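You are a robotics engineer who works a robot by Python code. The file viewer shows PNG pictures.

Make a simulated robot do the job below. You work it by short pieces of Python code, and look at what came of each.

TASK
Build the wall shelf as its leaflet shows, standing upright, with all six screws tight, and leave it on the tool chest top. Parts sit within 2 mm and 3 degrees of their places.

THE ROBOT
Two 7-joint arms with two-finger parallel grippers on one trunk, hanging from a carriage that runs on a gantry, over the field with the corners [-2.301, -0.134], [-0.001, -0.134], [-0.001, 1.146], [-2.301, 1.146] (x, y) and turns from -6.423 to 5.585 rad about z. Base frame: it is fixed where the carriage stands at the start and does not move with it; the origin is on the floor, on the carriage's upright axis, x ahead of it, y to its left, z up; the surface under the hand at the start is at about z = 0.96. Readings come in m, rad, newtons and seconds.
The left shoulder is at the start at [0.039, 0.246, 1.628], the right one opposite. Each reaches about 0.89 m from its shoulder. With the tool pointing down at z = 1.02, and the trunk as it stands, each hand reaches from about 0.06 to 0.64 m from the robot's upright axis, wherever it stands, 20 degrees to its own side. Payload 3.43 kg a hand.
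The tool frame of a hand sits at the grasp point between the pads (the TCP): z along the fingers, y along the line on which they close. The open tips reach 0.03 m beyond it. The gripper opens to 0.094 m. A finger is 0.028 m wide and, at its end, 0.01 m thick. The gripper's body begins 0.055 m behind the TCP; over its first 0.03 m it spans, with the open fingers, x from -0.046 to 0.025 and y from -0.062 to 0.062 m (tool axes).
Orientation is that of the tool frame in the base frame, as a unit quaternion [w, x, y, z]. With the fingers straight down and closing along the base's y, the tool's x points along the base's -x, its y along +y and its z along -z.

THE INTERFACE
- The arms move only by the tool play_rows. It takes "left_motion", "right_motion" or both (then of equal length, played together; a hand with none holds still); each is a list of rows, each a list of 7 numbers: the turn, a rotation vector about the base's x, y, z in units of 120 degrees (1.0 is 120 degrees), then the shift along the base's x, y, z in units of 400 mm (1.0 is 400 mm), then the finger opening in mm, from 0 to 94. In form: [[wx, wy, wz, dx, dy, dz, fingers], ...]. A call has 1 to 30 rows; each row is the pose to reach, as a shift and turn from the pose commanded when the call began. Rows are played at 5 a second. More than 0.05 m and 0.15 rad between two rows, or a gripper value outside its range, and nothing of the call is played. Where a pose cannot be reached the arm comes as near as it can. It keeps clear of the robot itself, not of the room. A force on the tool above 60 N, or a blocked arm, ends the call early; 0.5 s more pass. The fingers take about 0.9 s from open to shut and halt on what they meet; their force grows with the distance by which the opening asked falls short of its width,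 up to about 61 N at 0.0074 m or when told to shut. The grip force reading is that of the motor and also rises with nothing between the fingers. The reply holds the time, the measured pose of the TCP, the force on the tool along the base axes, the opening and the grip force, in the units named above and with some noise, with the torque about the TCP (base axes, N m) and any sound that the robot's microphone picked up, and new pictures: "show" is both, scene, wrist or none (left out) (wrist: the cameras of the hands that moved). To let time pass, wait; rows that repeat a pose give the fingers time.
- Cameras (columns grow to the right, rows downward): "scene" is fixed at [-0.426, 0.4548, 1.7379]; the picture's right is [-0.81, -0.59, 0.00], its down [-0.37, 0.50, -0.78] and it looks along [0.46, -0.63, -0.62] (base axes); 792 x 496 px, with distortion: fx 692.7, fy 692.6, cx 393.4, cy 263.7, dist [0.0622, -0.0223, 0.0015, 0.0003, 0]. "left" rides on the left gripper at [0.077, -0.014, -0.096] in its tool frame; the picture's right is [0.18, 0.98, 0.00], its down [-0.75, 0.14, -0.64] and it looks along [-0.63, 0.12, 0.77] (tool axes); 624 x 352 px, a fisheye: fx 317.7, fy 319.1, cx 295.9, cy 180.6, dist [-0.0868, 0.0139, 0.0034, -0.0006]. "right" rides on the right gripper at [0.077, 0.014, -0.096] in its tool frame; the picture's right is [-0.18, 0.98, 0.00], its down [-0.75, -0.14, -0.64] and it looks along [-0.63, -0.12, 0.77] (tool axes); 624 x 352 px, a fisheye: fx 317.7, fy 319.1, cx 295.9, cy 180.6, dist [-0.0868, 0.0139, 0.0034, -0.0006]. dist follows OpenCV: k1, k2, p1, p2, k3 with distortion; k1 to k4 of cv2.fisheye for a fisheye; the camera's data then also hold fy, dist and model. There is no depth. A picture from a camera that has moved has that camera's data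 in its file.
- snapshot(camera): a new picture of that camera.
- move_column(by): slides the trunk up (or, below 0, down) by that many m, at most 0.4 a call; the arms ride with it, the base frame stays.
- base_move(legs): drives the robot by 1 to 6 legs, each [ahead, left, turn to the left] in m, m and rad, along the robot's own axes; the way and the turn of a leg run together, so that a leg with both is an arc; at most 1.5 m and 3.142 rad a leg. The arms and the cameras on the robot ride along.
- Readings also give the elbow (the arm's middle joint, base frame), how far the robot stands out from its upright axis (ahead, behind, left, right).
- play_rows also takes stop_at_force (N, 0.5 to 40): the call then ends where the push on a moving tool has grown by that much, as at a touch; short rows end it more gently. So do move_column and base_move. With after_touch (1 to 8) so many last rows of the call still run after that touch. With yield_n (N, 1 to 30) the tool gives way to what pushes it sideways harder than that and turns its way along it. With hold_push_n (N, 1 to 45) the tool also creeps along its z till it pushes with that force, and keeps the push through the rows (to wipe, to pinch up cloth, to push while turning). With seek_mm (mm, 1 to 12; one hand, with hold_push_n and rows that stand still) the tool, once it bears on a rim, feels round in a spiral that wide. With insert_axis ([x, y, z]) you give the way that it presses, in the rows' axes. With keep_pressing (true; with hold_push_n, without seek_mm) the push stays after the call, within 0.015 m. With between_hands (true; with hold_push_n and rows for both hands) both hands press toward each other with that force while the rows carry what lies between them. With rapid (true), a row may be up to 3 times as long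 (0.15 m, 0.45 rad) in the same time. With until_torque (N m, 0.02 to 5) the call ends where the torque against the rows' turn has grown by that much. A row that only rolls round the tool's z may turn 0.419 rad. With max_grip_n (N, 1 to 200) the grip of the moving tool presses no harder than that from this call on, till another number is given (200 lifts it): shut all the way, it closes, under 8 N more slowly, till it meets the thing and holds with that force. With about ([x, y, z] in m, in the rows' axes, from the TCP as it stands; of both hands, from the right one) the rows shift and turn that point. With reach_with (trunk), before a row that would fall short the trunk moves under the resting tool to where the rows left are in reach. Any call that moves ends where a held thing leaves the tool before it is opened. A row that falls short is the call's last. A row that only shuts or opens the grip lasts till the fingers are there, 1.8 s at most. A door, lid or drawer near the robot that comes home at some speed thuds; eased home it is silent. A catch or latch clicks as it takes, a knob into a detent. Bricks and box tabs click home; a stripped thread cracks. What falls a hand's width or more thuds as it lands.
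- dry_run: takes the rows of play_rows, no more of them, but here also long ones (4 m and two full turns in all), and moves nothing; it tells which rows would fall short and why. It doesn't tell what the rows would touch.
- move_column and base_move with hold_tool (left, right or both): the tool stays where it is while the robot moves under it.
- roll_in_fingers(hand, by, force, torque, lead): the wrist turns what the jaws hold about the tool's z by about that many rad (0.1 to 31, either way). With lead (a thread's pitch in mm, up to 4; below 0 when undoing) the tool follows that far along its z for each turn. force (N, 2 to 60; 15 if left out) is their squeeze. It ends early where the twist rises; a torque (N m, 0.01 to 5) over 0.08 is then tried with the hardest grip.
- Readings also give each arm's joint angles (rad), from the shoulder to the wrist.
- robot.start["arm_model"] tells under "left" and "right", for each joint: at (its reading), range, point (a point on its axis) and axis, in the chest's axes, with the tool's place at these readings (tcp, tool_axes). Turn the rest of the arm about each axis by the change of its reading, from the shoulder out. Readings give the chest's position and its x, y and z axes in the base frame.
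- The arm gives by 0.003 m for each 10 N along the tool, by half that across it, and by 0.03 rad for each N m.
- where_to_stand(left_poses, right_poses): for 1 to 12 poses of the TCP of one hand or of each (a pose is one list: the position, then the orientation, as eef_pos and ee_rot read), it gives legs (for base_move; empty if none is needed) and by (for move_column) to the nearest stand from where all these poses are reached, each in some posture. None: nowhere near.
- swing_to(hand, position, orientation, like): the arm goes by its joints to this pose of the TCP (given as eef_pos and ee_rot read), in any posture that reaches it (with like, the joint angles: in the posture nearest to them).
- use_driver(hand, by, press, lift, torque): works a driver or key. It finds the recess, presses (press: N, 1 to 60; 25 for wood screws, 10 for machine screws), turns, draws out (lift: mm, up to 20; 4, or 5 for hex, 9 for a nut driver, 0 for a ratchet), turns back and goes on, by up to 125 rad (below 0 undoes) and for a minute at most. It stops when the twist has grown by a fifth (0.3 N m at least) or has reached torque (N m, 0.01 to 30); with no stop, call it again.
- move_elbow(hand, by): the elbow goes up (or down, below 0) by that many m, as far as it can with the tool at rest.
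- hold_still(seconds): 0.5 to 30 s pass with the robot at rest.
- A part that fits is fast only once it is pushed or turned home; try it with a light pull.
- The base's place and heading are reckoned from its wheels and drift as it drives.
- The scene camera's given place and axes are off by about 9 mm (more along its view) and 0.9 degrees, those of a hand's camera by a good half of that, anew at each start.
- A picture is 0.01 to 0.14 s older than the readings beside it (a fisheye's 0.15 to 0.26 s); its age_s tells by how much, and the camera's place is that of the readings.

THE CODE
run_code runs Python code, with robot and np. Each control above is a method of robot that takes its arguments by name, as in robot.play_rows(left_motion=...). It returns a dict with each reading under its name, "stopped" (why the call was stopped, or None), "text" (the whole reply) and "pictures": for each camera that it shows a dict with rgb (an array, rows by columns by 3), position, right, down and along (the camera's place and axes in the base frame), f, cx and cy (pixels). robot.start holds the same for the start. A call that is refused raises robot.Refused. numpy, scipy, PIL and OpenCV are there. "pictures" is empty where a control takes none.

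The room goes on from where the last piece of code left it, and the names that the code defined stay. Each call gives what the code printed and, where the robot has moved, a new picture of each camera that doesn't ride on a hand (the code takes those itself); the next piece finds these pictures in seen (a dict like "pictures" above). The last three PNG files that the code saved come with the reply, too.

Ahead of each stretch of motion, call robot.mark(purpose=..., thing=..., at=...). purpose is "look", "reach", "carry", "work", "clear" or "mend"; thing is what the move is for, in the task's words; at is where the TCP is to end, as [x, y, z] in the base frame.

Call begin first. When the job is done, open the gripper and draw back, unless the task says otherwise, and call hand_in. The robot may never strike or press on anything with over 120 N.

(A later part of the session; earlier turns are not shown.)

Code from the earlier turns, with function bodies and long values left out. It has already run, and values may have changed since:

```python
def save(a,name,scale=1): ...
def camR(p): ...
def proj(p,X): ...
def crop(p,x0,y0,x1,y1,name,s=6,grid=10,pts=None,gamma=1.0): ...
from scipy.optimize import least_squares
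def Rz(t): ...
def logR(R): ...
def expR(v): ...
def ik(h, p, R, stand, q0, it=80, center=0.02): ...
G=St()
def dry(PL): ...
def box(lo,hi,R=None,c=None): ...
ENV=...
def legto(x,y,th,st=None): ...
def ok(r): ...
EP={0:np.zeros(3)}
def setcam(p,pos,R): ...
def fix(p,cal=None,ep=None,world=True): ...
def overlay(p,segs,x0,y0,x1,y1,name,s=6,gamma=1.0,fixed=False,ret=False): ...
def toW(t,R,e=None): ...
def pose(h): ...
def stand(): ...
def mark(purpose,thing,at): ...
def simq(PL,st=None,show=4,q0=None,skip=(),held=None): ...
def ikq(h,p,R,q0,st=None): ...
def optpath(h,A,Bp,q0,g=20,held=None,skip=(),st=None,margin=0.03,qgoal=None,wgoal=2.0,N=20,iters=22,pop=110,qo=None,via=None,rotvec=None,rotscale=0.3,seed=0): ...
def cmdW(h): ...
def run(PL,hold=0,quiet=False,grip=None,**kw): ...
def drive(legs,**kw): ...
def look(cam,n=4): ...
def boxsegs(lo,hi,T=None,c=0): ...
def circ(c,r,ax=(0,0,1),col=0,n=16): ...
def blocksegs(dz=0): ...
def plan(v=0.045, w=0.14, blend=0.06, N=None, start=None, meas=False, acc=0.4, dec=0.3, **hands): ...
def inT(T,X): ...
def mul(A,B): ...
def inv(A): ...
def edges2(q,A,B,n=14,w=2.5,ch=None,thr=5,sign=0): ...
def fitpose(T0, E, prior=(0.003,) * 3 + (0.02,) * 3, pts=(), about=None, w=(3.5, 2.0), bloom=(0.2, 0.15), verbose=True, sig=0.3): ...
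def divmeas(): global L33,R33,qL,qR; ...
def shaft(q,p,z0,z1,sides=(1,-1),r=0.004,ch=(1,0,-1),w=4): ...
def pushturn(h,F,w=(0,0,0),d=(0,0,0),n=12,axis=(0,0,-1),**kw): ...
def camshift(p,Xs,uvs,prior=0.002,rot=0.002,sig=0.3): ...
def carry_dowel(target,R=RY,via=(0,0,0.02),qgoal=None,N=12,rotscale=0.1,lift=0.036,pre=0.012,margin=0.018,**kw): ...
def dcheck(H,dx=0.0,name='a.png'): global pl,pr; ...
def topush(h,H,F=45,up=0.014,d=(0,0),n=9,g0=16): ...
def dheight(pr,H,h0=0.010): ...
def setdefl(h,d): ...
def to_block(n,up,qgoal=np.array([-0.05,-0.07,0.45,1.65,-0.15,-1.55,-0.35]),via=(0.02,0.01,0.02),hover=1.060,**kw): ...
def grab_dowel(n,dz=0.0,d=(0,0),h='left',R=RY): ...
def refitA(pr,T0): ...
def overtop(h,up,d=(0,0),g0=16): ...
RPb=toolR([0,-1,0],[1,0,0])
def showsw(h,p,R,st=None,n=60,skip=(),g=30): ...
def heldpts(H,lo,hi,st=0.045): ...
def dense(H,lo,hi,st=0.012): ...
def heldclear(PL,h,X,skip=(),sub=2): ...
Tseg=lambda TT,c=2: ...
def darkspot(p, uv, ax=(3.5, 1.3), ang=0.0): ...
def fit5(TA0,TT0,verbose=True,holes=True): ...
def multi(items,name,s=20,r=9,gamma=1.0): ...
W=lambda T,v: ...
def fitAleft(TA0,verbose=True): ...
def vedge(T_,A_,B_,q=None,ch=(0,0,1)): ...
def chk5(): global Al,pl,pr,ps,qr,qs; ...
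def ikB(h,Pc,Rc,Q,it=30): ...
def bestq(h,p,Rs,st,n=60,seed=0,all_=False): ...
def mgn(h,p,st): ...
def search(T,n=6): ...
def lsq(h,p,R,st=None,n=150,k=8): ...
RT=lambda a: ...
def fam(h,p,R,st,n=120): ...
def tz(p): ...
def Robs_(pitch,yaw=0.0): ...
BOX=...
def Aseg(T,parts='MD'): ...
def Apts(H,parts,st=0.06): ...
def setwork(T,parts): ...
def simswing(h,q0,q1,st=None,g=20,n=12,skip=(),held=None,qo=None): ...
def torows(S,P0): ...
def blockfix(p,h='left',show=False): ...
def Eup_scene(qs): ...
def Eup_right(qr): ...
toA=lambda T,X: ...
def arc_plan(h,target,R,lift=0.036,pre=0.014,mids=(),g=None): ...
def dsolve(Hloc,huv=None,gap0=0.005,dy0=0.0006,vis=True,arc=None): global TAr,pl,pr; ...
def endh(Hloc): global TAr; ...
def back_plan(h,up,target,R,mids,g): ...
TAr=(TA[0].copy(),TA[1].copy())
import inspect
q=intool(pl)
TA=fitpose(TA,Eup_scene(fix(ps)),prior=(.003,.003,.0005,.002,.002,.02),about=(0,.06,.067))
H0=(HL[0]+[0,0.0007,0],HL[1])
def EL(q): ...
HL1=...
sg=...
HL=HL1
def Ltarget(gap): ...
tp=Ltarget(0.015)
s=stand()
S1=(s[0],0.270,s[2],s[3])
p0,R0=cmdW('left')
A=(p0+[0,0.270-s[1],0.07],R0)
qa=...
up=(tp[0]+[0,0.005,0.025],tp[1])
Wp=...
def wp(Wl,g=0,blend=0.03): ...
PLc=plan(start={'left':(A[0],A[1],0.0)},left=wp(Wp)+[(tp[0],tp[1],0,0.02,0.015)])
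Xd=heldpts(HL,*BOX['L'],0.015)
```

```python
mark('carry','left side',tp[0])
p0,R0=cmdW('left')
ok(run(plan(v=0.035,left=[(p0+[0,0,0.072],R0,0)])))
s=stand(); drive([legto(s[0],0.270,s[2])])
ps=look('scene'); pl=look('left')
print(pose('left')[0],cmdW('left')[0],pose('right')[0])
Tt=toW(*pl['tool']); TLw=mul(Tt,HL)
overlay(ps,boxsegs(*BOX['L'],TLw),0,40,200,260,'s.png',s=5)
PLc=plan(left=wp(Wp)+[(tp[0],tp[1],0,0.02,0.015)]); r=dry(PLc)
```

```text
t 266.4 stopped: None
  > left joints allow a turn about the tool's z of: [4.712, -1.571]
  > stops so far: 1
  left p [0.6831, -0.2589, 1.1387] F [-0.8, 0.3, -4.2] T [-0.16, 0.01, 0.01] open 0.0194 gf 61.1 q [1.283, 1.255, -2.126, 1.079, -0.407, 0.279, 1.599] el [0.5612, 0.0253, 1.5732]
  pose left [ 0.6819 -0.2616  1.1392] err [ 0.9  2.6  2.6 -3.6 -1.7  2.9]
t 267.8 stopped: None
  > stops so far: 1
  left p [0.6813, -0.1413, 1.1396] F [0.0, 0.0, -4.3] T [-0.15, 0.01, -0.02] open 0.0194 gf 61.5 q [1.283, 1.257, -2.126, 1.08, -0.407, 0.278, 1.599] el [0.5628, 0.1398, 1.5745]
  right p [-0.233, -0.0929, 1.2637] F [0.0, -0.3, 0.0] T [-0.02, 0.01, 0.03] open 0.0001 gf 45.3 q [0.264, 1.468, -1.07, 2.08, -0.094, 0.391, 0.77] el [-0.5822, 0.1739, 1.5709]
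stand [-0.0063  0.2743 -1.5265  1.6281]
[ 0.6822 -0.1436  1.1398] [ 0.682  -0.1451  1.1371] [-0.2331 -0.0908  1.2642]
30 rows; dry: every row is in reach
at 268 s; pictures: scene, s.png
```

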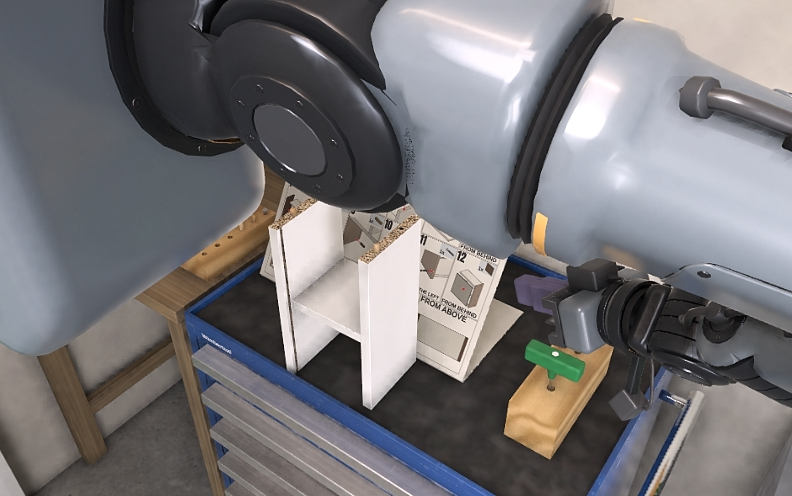

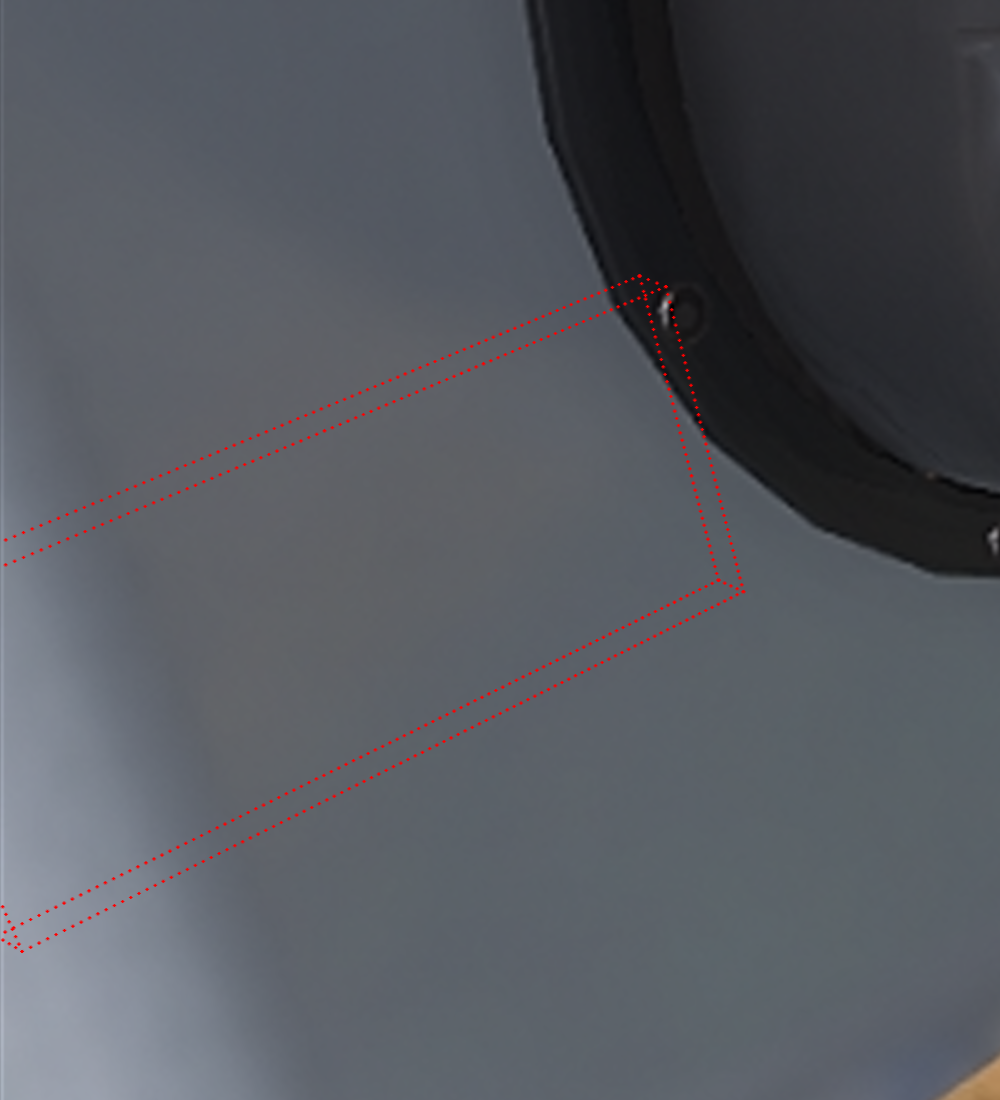

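```python
pr=look('right')
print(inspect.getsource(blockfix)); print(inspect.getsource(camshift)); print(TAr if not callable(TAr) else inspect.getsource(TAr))
sg=Aseg(TA,'MT')+sum([boxsegs([-.144,.086,z-.004],[-.135,.094,z+.004],TA,1) for z in(0,.134)],[])
overlay(pr,sg,200,0,440,120,'r.png',s=5)
save(pl['rgb'],'l.png',2)
print(EP,G.epoch)
```

```text
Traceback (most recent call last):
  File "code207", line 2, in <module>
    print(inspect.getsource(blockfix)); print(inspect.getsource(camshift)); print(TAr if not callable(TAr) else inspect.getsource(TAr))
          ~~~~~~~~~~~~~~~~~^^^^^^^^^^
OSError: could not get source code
at 268 s; pictures: none, as the robot has not moved
```

```python
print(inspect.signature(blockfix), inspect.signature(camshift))
sg=Aseg(TA,'MT')+sum([boxsegs([-.144,.086,z-.004],[-.135,.094,z+.004],TA,1) for z in(0,.134)],[])
overlay(pr,sg,200,0,440,120,'r.png',s=5)
overlay(pl,blocksegs(),0,0,240,160,'l.png',s=4)
print(EP,G.epoch)
```

```text
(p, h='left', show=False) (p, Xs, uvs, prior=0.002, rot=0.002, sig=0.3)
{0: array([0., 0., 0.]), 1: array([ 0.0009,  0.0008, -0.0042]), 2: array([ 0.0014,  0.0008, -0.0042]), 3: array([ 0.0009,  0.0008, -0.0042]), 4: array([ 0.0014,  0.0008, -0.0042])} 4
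at 268 s; pictures: r.png, l.png
```

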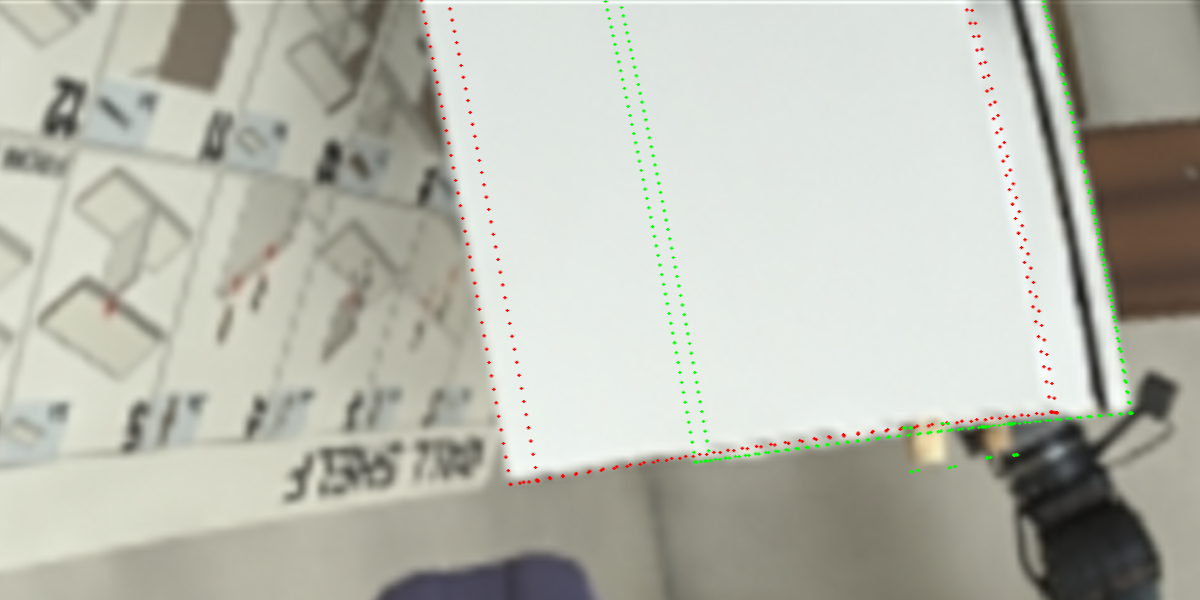

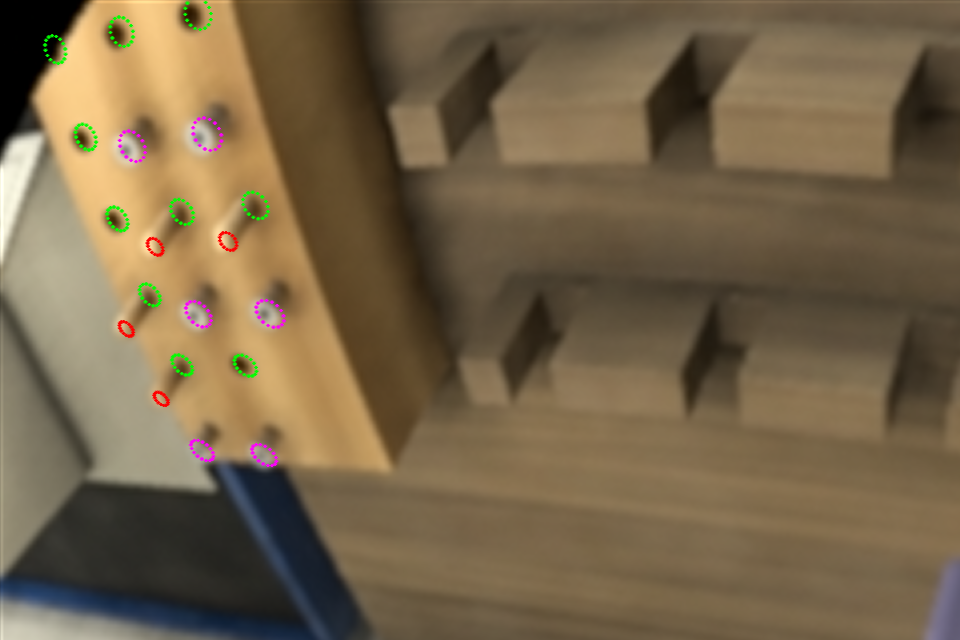

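```python
qs=simq(PLc,show=30)
ok(run(PLc,hold=1))
pl=look('left'); pr=look('right'); ps=look('scene')
Tt=toW(*pl['tool']); TLw=mul(Tt,HL)
dw=sum([boxsegs([-.144,.086,z-.004],[-.135,.094,z+.004],TA,1) for z in(0,.134)],[])
hs=sum([circ(W(TLw,[-.135,y,z]),r,TLw[1][:,0],3) for y,z,r in((.09,0,.004),(.09,.134,.004),(.09,-.13,.004),(.035,0,.0025),(.035,.134,.0025),(.035,-.13,.0025))],[])
sg=Aseg(TA,'MT')+dw+boxsegs(*BOX['L'],TLw,2)+hs
overlay(pr,sg,220,30,520,170,'r.png',s=4)
overlay(pl,sg,180,0,460,160,'l.png',s=4)
overlay(ps,sg,240,150,560,330,'s.png',s=4)
```

```text
left
  29 [-0.059 -0.07   1.252] e0.000 mg0.19 [ 0.22  0.28 -1.67  1.76  1.27 -0.15 -1.41] el[0.31 0.18 1.3 ] w_M 0.008 oth0.13 cg0.179 | held w_M 0.013
t 271.4 stopped: None
  > left joints allow a turn about the tool's z of: [2.967, -3.142]
  > stops so far: 1
  left p [0.3753, 0.0096, 1.3615] F [-0.3, 0.6, -3.2] T [0.16, 0.05, 0.02] open 0.0194 gf 60.7 q [0.613, 1.932, -1.728, 2.175, 0.496, 0.754, -0.002] el [0.5664, 0.3177, 1.6986]
t 275.2 stopped: None
  > left joints allow a turn about the tool's z of: [1.571, -4.887]
  > stops so far: 1
  left p [-0.057, -0.0706, 1.2549] F [0.3, 0.2, -4.3] T [0.12, 0.13, 0.02] open 0.0194 gf 60.8 q [0.15, 0.29, -1.588, 1.787, 1.192, -0.103, -1.442] el [0.309, 0.2003, 1.2952]
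  pose left [-0.0583 -0.0685  1.255 ] err [ 0.7  2.   3.3 -0.9  6.5 -5.9]
at 275 s; pictures: scene, r.png, l.png, s.png
```

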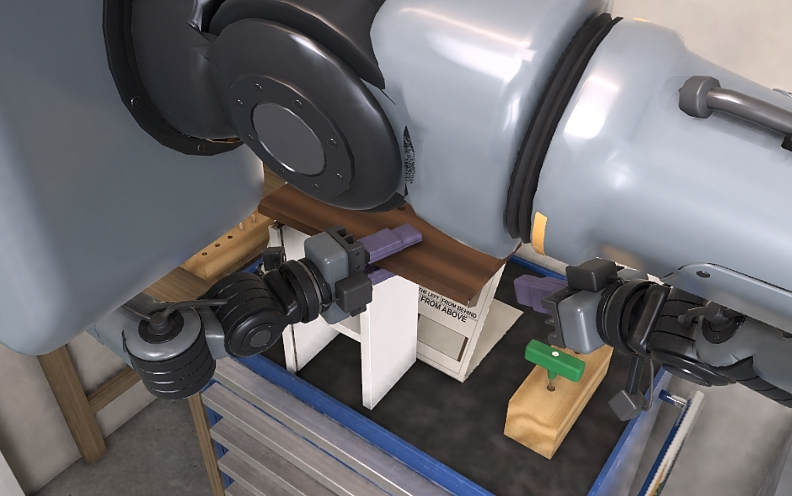

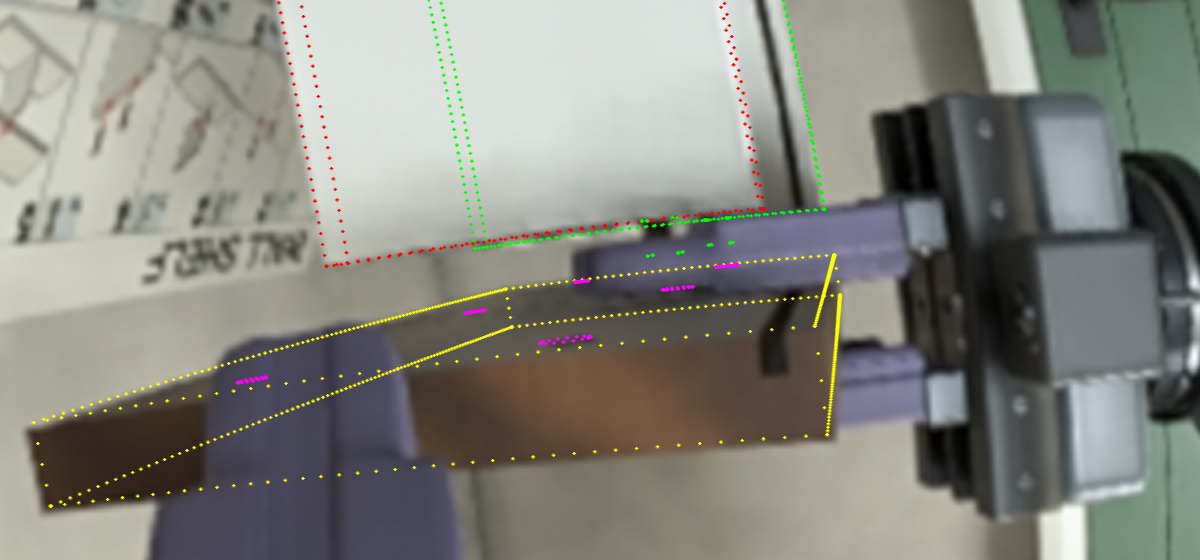

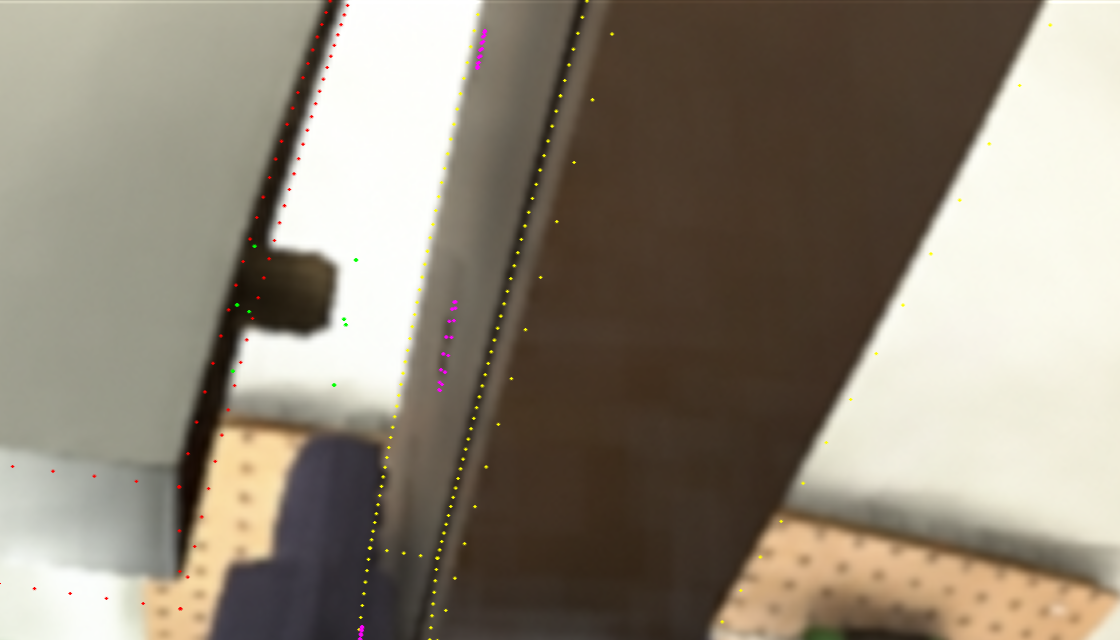

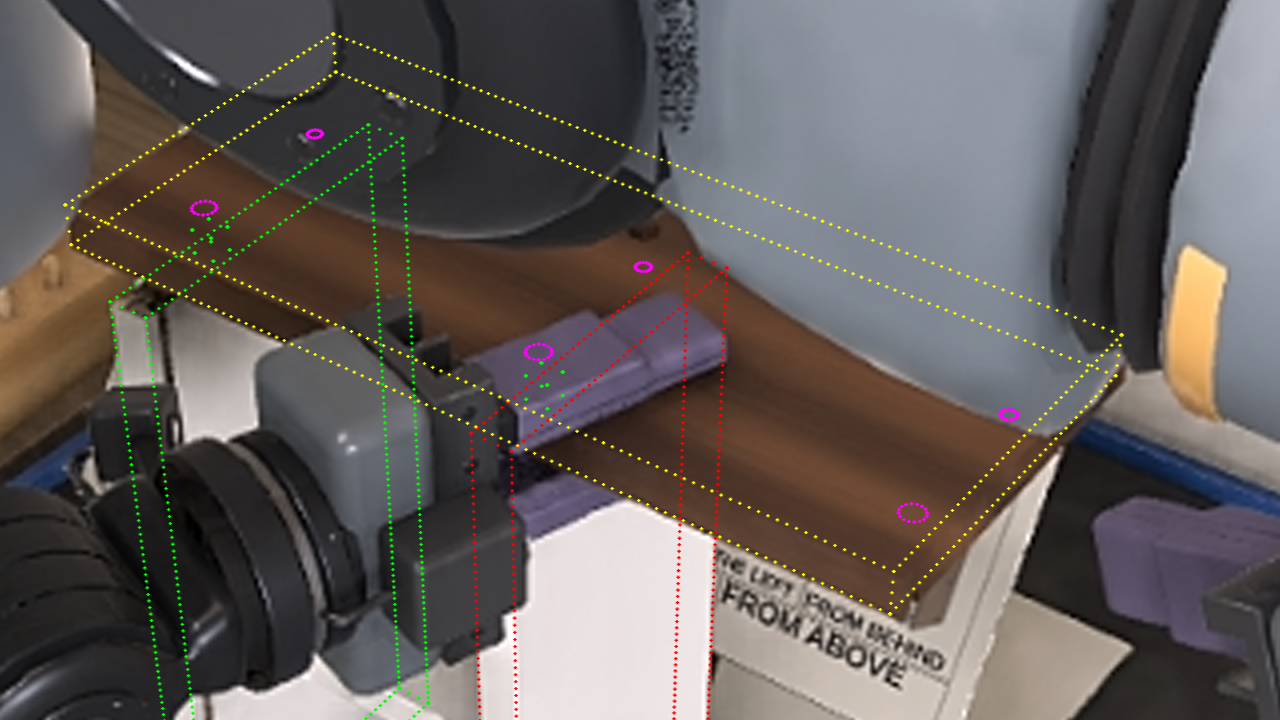

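```python
crop(pl,200,0,350,160,'l.png',s=7,gamma=0.6)
crop(pr,220,60,450,170,'r.png',s=6,gamma=0.6)
crop(ps,245,170,525,320,'s.png',s=5,gamma=0.8)
```

```text
at 275 s; pictures: l.png, r.png, s.png
```

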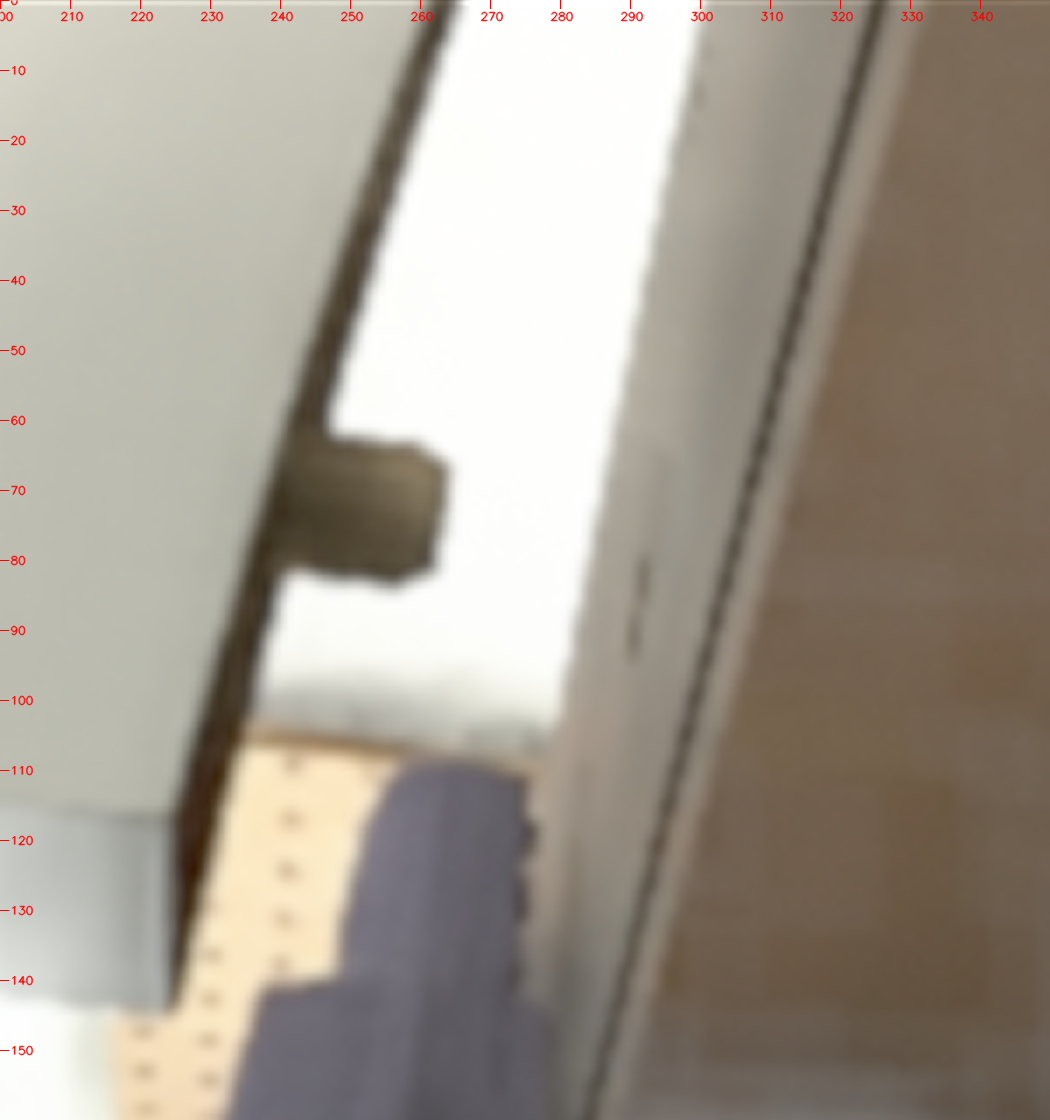

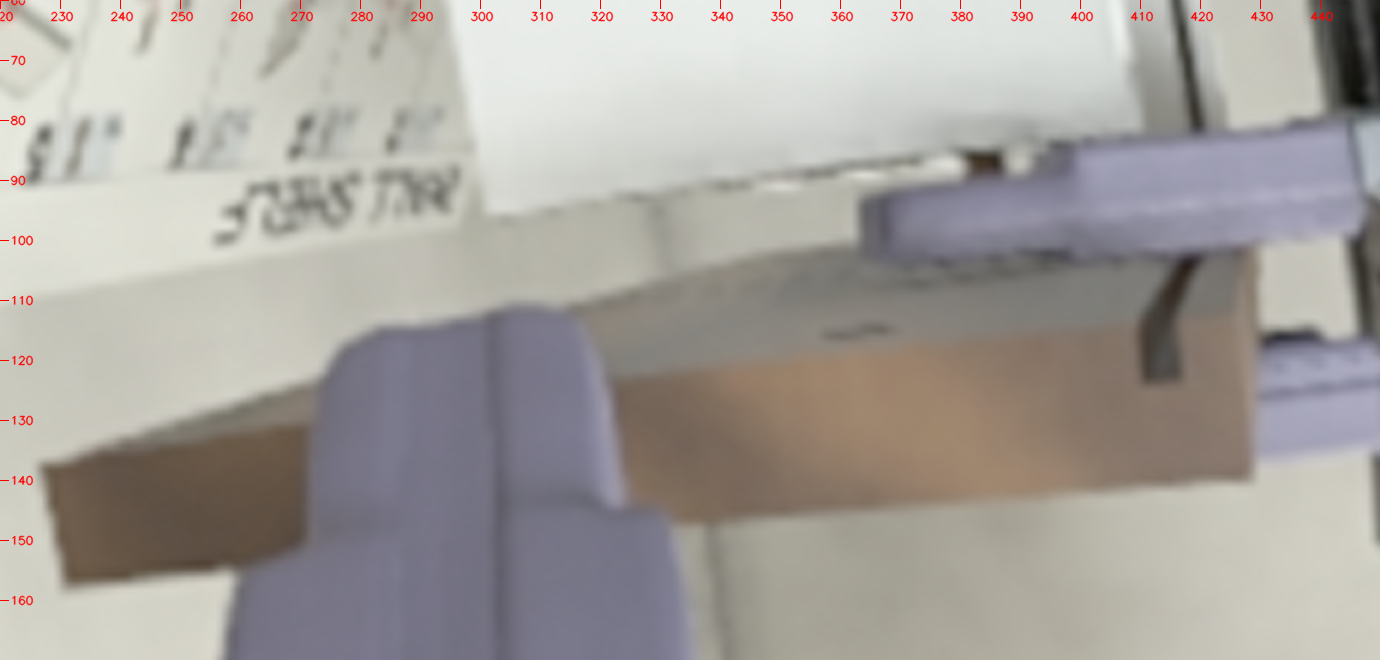

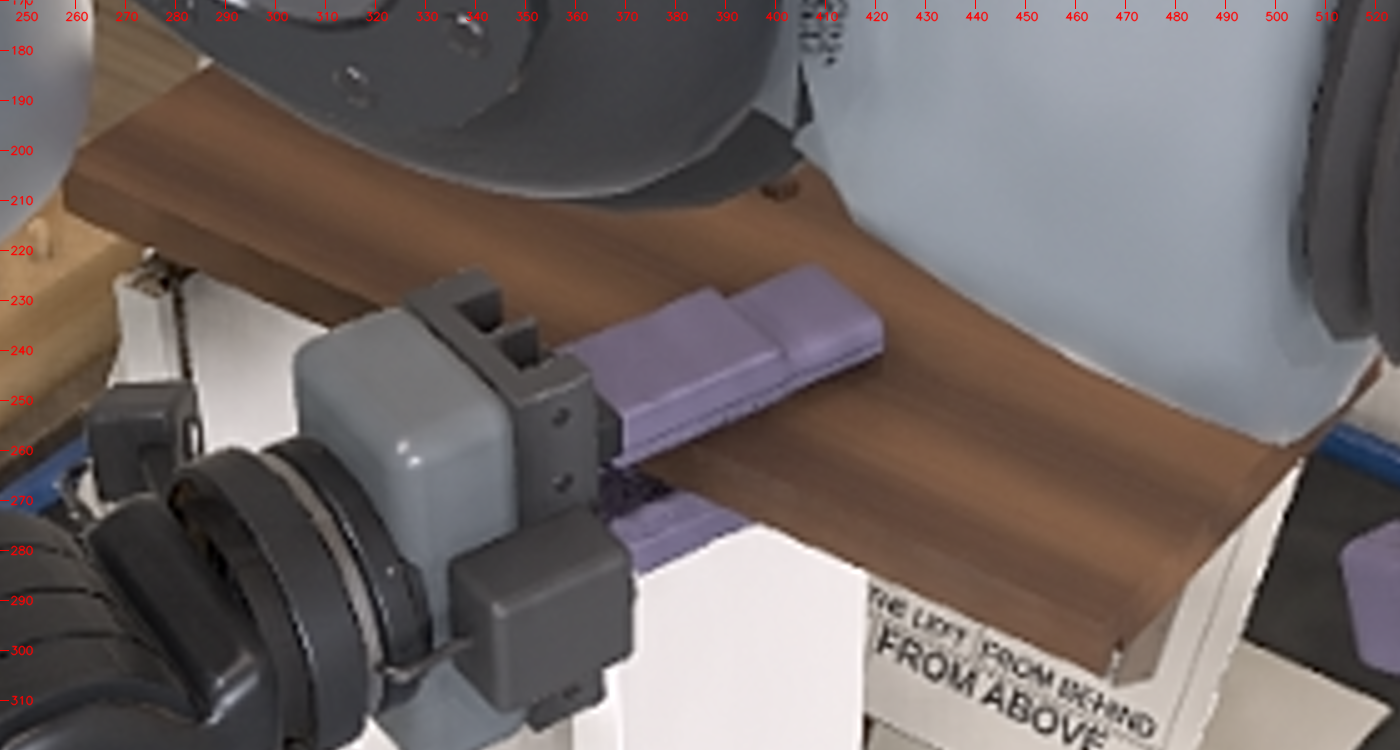

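```python
def jfit(N,E,pts=(),w=(4.0,2.0),sig=0.3,verbose=True,bloom=(0.15,0.15)):
    # N: name -> dict(T=pose or q=camera picture, prior=6 (own axes of body, world axes for cams), about, parent)
    names=list(N); ix={k:6*i for i,k in enumerate(names)}; n=6*len(names)+1; x=np.zeros(n); x[-1]=bloom[0]
    pri=np.concatenate([np.maximum(np.array(N[k]['prior'],float),1e-6) for k in names])
    def D(k,x):
        d=x[ix[k]:ix[k]+6]; nd=N[k]
        if 'T' in nd: Rb=nd['T'][1]; c=W(nd['T'],nd.get('about',(0,0,0))); t=Rb@d[:3]; R=expR(Rb@d[3:])
        else: c=np.array(nd.get('about',nd['q']['position']),float); t=d[:3]; R=expR(d[3:])
        M=(c+t-R@c,R)
        return mul(D(nd['parent'],x),M) if nd.get('parent') else M
    def state(x):
        out={}
        for k in names:
            M=D(k,x); nd=N[k]
            out[k]=mul(M,nd['T']) if 'T' in nd else setcam(nd['q'],M[0]+M[1]@nd['q']['position'],M[1]@camR(nd['q']))
        return out
    for ww in w:
        S=state(x); M_=[]
        for e in E:
            A,B=np.array(e[2],float),np.array(e[3],float); o=dict(e[4]) if len(e)>4 else {}; o.setdefault('w',ww); rad=o.pop('rad',0); T=S[e[1]]; sg_=o.pop('sig',sig)
            if rad:
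                u=np.cross(B-A,toA(T,S[e[0]]['position']).ravel()-A); u*=rad/np.linalg.norm(u); A=A+u; B=B+u
            m=edges2(S[e[0]],W(T,A),W(T,B),**o)
            M_.append((e[0],e[1],np.array([A+k[0]*(B-A) for k in m]),np.array([k[1] for k in m]),np.array([k[2] for k in m]),np.array([k[3] for k in m]),sg_) if len(m)>=3 else None)
        def res(x,det=False):
            S=state(x); out=[]; Dt=[]
            for m in M_:
                if m is None: Dt.append(None); continue
                c,b,X,uv,nn,sg,s_=m; T=S[b]; r=((uv-proj(S[c],X@T[1].T+T[0]))*nn).sum(1)+sg*x[-1]; out.append(r/s_/np.sqrt(len(r)/2.5)); Dt.append((len(r),round(float(np.median(r)),2),round(float(r.std()),2)))
            for c,b,X,uv,s in pts: r=np.array(uv)-proj(S[c],W(S[b],X))[0]; out.append(r/np.array(s)); Dt.append(r.round(2).tolist())
            out+=[x[:-1]/pri,[(x[-1]-bloom[0])/bloom[1]]]
            return Dt if det else np.concatenate(out)
        s=least_squares(res,x,loss='soft_l1',f_scale=1.0,x_scale=np.r_[pri,0.2]); x=s.x
    C=np.linalg.inv(s.jac.T@s.jac)
    if verbose:
        for k in names: print(k,(x[ix[k]:ix[k]+6]*1000).round(2))
        print('bloom %.2f'%x[-1],res(x,True))
    S=state(x); rg=np.random.default_rng(0); S['_s']=[state(z) for z in rg.multivariate_normal(x,(C+C.T)/2,40)]; S['_D']={k:D(k,x) for k in names}
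    return S
def reld(S,a,b,Xs):
    f=lambda s: np.array([toA(s[b],W(s[a],X)).ravel()-np.array(X) for X in Xs])*1000
    print('rel (mm, part axes)\n',f(S).round(2),'sd',np.std([f(s) for s in S['_s']],0).round(2).tolist(),'rot',(logR(S[b][1].T@S[a][1])*1000).round(1)); return f(S)/1000
def fitL(pl,pr,ps,TLw,TA,extra=(),pts=(),drop=()):
    N={'l':dict(q=fix(pl),prior=(.003,)*3+(.006,)*3,about=toW(*pl['tool'])[0]),'r':dict(q=fix(pr),prior=(.002,)*3+(.005,)*3),'s':dict(q=fix(ps),prior=(1e-5,)*6),
       'A':dict(T=TA,prior=(.0004,.001,.001,.005,.002,.002),about=(0,.06,.067)),
       'L':dict(T=TLw,prior=(.001,.001,.001,.008,.012,.012),about=(-.1425,.11,-.038),parent='l'),
       'Lb':dict(T=TLw,prior=(0,0,.003,0,0,0),parent='L'),'Lt':dict(T=TLw,prior=(0,0,.003,0,0,0),parent='L')}
    zb,zt=BOX['L'][0][2],BOX['L'][1][2]
    E=[('l','L',[-.135,.130,-.01],[-.135,.130,.035],{'sign':-1,'thr':3,'sig':.6}),('l','L',[-.150,.130,-.04],[-.150,.130,.035],{'sig':.6}),('l','L',[-.135,0,-.07],[-.135,0,.03],{'sig':.6}),
       ('l','A',[-.135,.045,.0075],[-.135,.08,.0075],{'sig':.5}),('l','A',[-.135,.1,.0075],[-.135,.115,.0075],{'sig':.5,'n':6}),('l','A',[-.133,.117,-.0075],[-.11,.117,-.0075],{'sig':.5}),('l','A',[-.133,.117,.0075],[-.10,.117,.0075],{'sig':.5}),
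       ('l','A',[-.138,.09,0],[-.142,.09,0],{'rad':.004,'n':6}),('l','A',[-.138,.09,0],[-.142,.09,0],{'rad':-.004,'n':6}),
       ('r','A',[-.13,0,-.0075],[-.06,0,-.0075]),('r','A',[-.135,.005,-.0075],[-.135,.07,-.0075]),('r','A',[-.12,.13,.1265],[-.04,.13,.1265]),
       ('r','Lb',[-.150,.075,zb],[-.150,.127,zb]),('r','Lb',[-.150,.003,zb],[-.150,.02,zb],{'n':6}),('r','Lb',[-.137,0,zb],[-.148,0,zb],{'n':6}),('r','Lb',[-.146,.13,zb],[-.149,.13,zb],{'n':4}),('r','L',[-.135,0,-.14],[-.135,0,-.09]),('r','L',[-.135,0,.02],[-.135,0,.14]),
       ('s','L',[-.135,.130,-.145],[-.135,.130,-.075]),('s','L',[-.135,.130,.07],[-.135,.130,.12]),('s','L',[-.135,.130,.135],[-.135,.130,.152],{'n':6}),('s','Lt',[-.15,.085,zt],[-.15,.128,zt]),('s','Lb',[-.135,.05,zb],[-.135,.115,zb]),
       ('s','A',[.135,.01,-.0075],[.135,.11,-.0075]),('s','A',[-.06,0,-.0075],[.12,0,-.0075]),('s','A',[0,.13,.1415],[.10,.13,.1415]),('s','A',[0,.117,.0075],[.125,.117,.0075]),('s','A',[.135,.03,.1265],[.135,.115,.1265])]
    E=[e for i,e in enumerate(E) if i not in drop]+list(extra)
    S=jfit(N,E,pts,w=(9,4,2)); return S
S=fitL(pl,pr,ps,TLw,TA,pts=[('l','L',[-.135,.09,0],(291.2,86.5),(1,.6)),('l','A',[-.144,.09,0],(263,74.3),(3,1.5))])
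d=reld(S,'L','A',[[-.135,.09,0],[-.135,.09,.134],[-.135,.03,0]])
def showL(S):
    TLw=S['L']; T=S['A']
    dw=sum([circ(W(T,[x_,.09,z]),.004,T[1][:,0],1) for z in(0,.134) for x_ in(-.135,-.143)],[])
    hs=sum([circ(W(TLw,[x_,y,z]),r,TLw[1][:,0],3) for x_,y,z,r in((-.135,.09,0,.004),(-.135,.09,.134,.004),(-.135,.09,-.13,.004),(-.15,.035,0,.004),(-.15,.035,.134,.004),(-.15,.035,-.13,.004))],[])
    sg=Aseg(T,'MT')+dw+boxsegs(*BOX['L'],TLw,2)+hs
    overlay(S['r'],sg,220,30,450,170,'r.png',s=5,fixed=True,gamma=.7); overlay(S['l'],sg,180,0,460,160,'l.png',s=4,fixed=True,gamma=.7); overlay(S['s'],sg,240,150,560,330,'s.png',s=4,fixed=True,gamma=.8)
showL(S)
```

```text
l [  4.    -0.71  -0.22  -2.85   1.72 -15.14]
r [ -2.82  -2.8    0.88 -20.46   8.77  13.24]
s [-0.  0. -0.  0.  0.  0.]
A [-0.18 -2.73  2.11  1.85 12.35  9.37]
L [  0.59   1.28   0.97  -7.48   8.87 -17.49]
Lb [ 0.   -0.   -9.36 -0.   -0.    0.  ]
Lt [ 0.    0.   -3.92 -0.    0.   -0.  ]
bloom 0.05 [(13, -1.01, 0.36), (14, 0.93, 0.2), (8, -1.58, 0.03), (12, -1.06, 0.15), (5, 0.02, 0.21), (13, 0.29, 0.6), (12, -0.82, 0.52), (3, -1.08, 0.12), (4, 0.35, 0.53), (12, 0.96, 0.62), (12, -1.01, 0.58), (14, -0.62, 0.46), (14, 0.16, 0.12), (6, -0.27, 0.1), (6, 0.19, 0.04), (4, -0.04, 0.09), (14, 0.27, 0.06), (14, 0.35, 0.09), (14, -0.02, 0.06), (14, 0.03, 0.4), (6, 0.05, 0.2), (13, 0.01, 0.19), (13, 0.26, 0.52), (14, -0.38, 0.25), (11, 0.32, 0.15), (9, -0.04, 0.57), (14, -0.1, 0.25), (14, 0.12, 0.18), [1.01, -0.19], [-8.37, -1.44]]
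rel (mm, part axes)
 [[-15.88   5.82   1.49]
 [-15.25   4.23   1.48]
 [-17.7    5.85   0.78]] sd [[0.18, 0.53, 0.55], [0.75, 0.96, 0.56], [0.33, 0.53, 0.67]] rot [ 11.8   4.9 -30.3]
at 275 s; pictures: r.png, l.png, s.png
```

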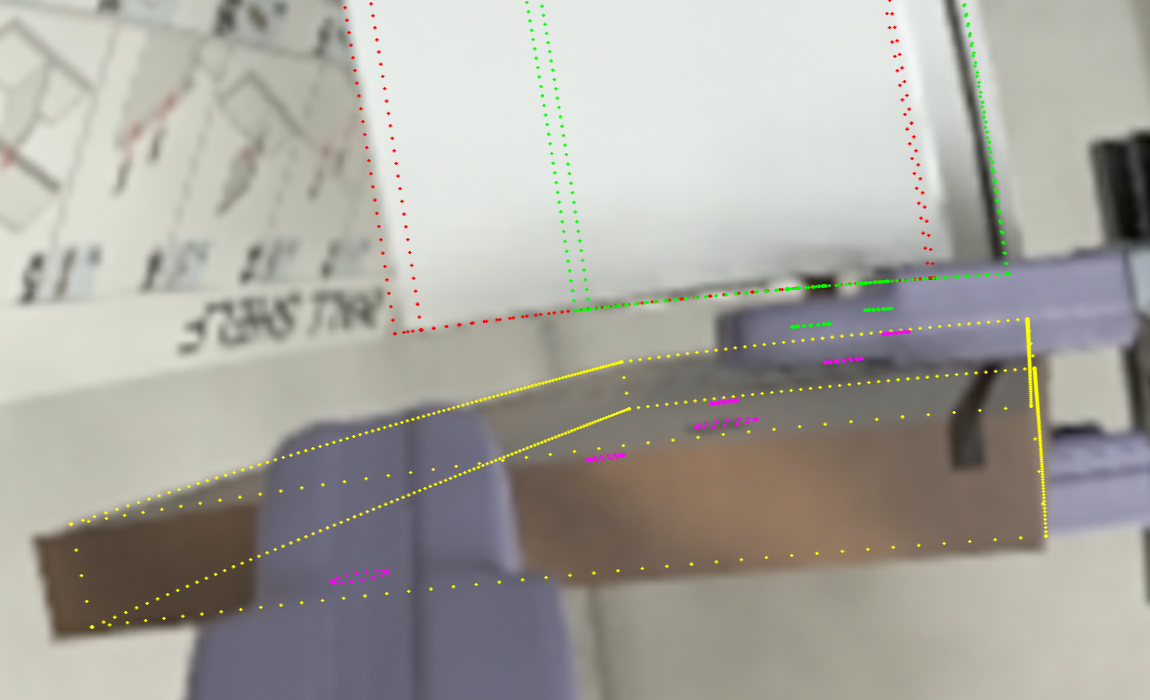

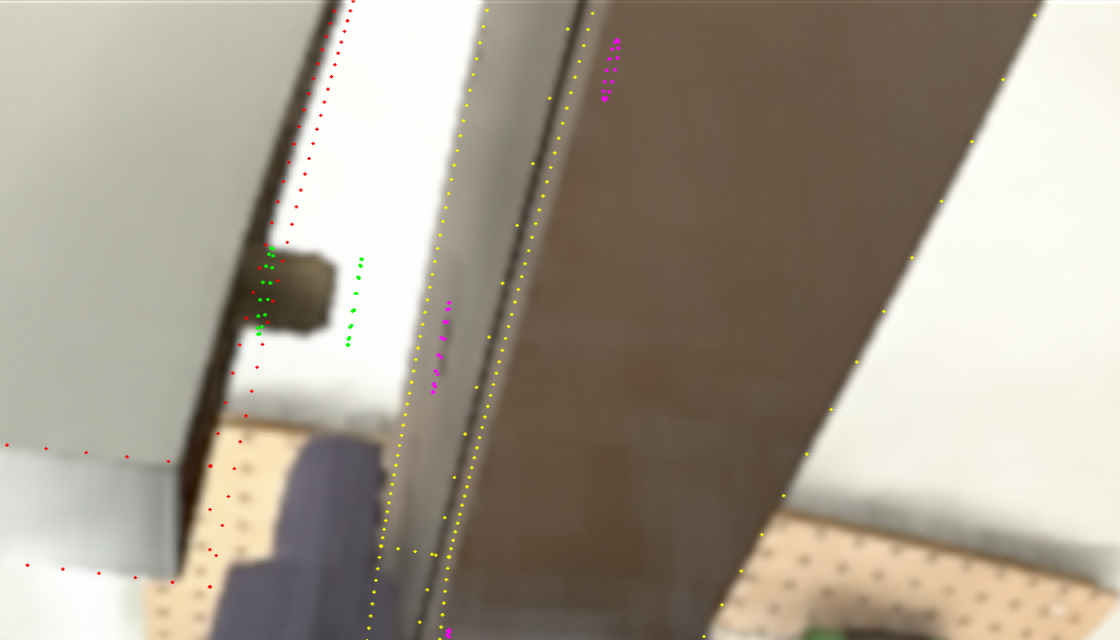

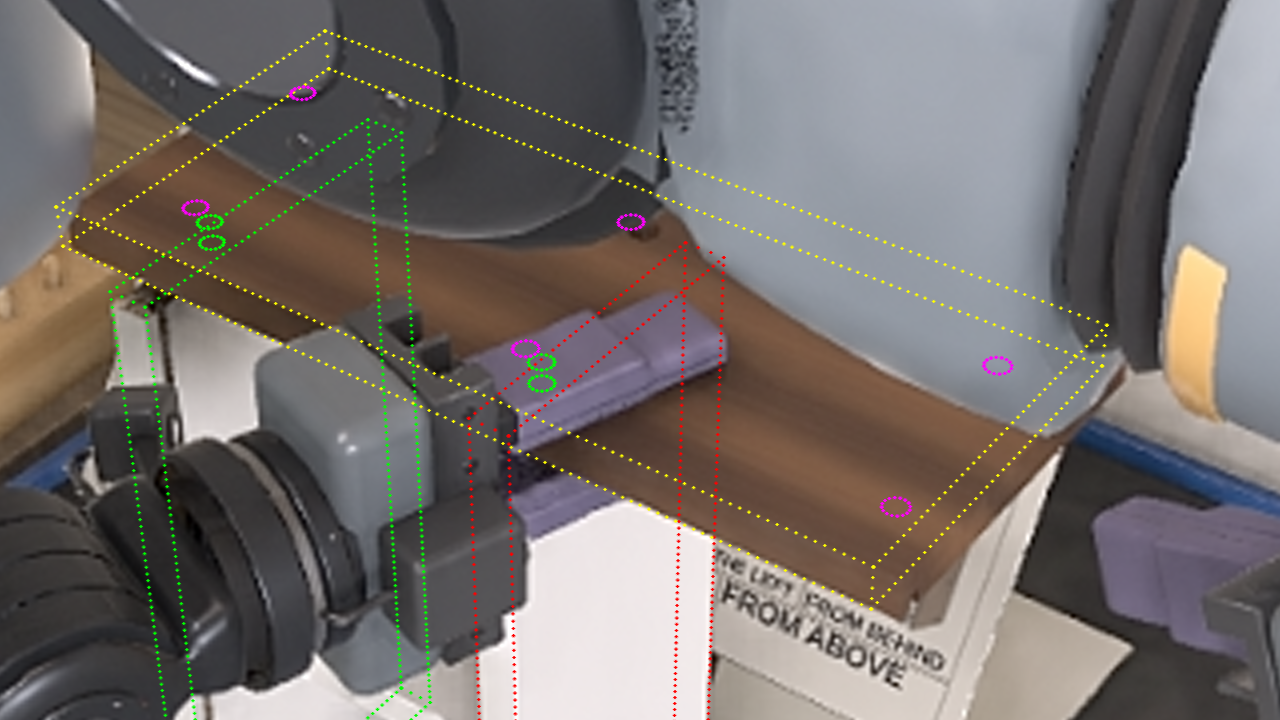

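```python
zb,zt=BOX['L'][0][2],BOX['L'][1][2]
def NL(pl,pr,ps,TLw,TA): return {'l':dict(q=fix(pl),prior=(.003,)*3+(.006,)*3,about=toW(*pl['tool'])[0]),'r':dict(q=fix(pr),prior=(.002,)*3+(.005,)*3),'s':dict(q=fix(ps),prior=(1e-5,)*6),
       'A':dict(T=TA,prior=(.0004,.001,.001,.005,.002,.002),about=(0,.06,.067)),
       'L':dict(T=TLw,prior=(.001,.001,.001,.008,.012,.012),about=(-.1425,.11,-.038),parent='l'),
       'Lb':dict(T=TLw,prior=(0,0,.003,0,0,0),parent='L'),'Lt':dict(T=TLw,prior=(0,0,.003,0,0,0),parent='L'),'Lh':dict(T=TLw,prior=(0,0,.003,0,0,0),parent='L')}
P=[('l','A',[-.135,.117,.0075],(225,116.4),.7),('l','A',[-.135,.117,-.0075],(225.3,144.7),.7),('l','A',[-.1435,.09,0],(262.9,74.3),(2,.6)),('l','L',[-.135,.09,0],(291.2,86.5),(.7,.6)),
 ('r','Lb',[-.135,0,zb],(226.7,137.5),.6),('r','Lb',[-.15,0,zb],(230.5,158),.6),('r','Lb',[-.15,.13,zb],(428.8,140),.6),('r','Lb',[-.135,.13,zb],(428,112.5),(.6,1.5)),('r','Lh',[-.135,.09,-.13],(362.8,115.2),.6),
 ('r','A',[-.135,0,-.0075],(301.2,96.2),.6),('r','A',[-.137,.09,0],(384.2,87.5),(.5,2)),
 ('s','Lt',[-.135,.13,zt],(258,211.6),.6),('s','Lt',[-.15,.13,zt],(258,203.6),.8),('s','Lb',[-.135,.13,zb],(467.6,305.6),.7),('s','L',[-.15,.035,0],(401,207.4),.7),('s','A',[-.135,.13,.1415],(267.8,227),.6)]
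S=jfit(NL(pl,pr,ps,TLw,TA),[],P,w=(2,))
d=reld(S,'L','A',[[-.135,.09,0],[-.135,.09,.134],[-.135,.03,0]]); showL(S)
```

```text
l [-1.49  1.34  0.32 -1.48  0.08 -1.2 ]
r [-1.3  -0.57  0.21  0.49 -0.2   0.86]
s [ 0.  0.  0. -0. -0.  0.]
A [  0.1   -0.1   -0.55 -14.89   0.06   0.06]
L [ 0.07 -0.1  -0.16 -2.31  1.67  0.11]
Lb [-0.   0.  -4.2  0.   0.  -0. ]
Lt [-0.   -0.   -0.84  0.   -0.    0.  ]
Lh [ 0.   -0.   -1.59 -0.   -0.    0.  ]
bloom 0.15 [[0.09, 1.33], [0.08, -0.54], [-1.6, -0.26], [-0.04, -0.02], [0.46, 0.46], [-0.2, -0.32], [-0.49, -0.13], [1.87, 0.19], [-0.19, -0.04], [-0.06, -0.03], [-0.11, 1.14], [-0.32, -0.7], [1.15, 1.26], [0.96, -0.16], [-0.24, 0.05], [-0.06, 0.84]]
rel (mm, part axes)
 [[-18.34   4.16   0.13]
 [-17.24   1.53   0.1 ]
 [-18.47   4.17  -1.05]] sd [[0.31, 0.57, 0.73], [0.86, 1.15, 0.72], [0.38, 0.57, 0.7]] rot [19.6  8.2 -2.2]
at 275 s; pictures: r.png, l.png, s.png
```

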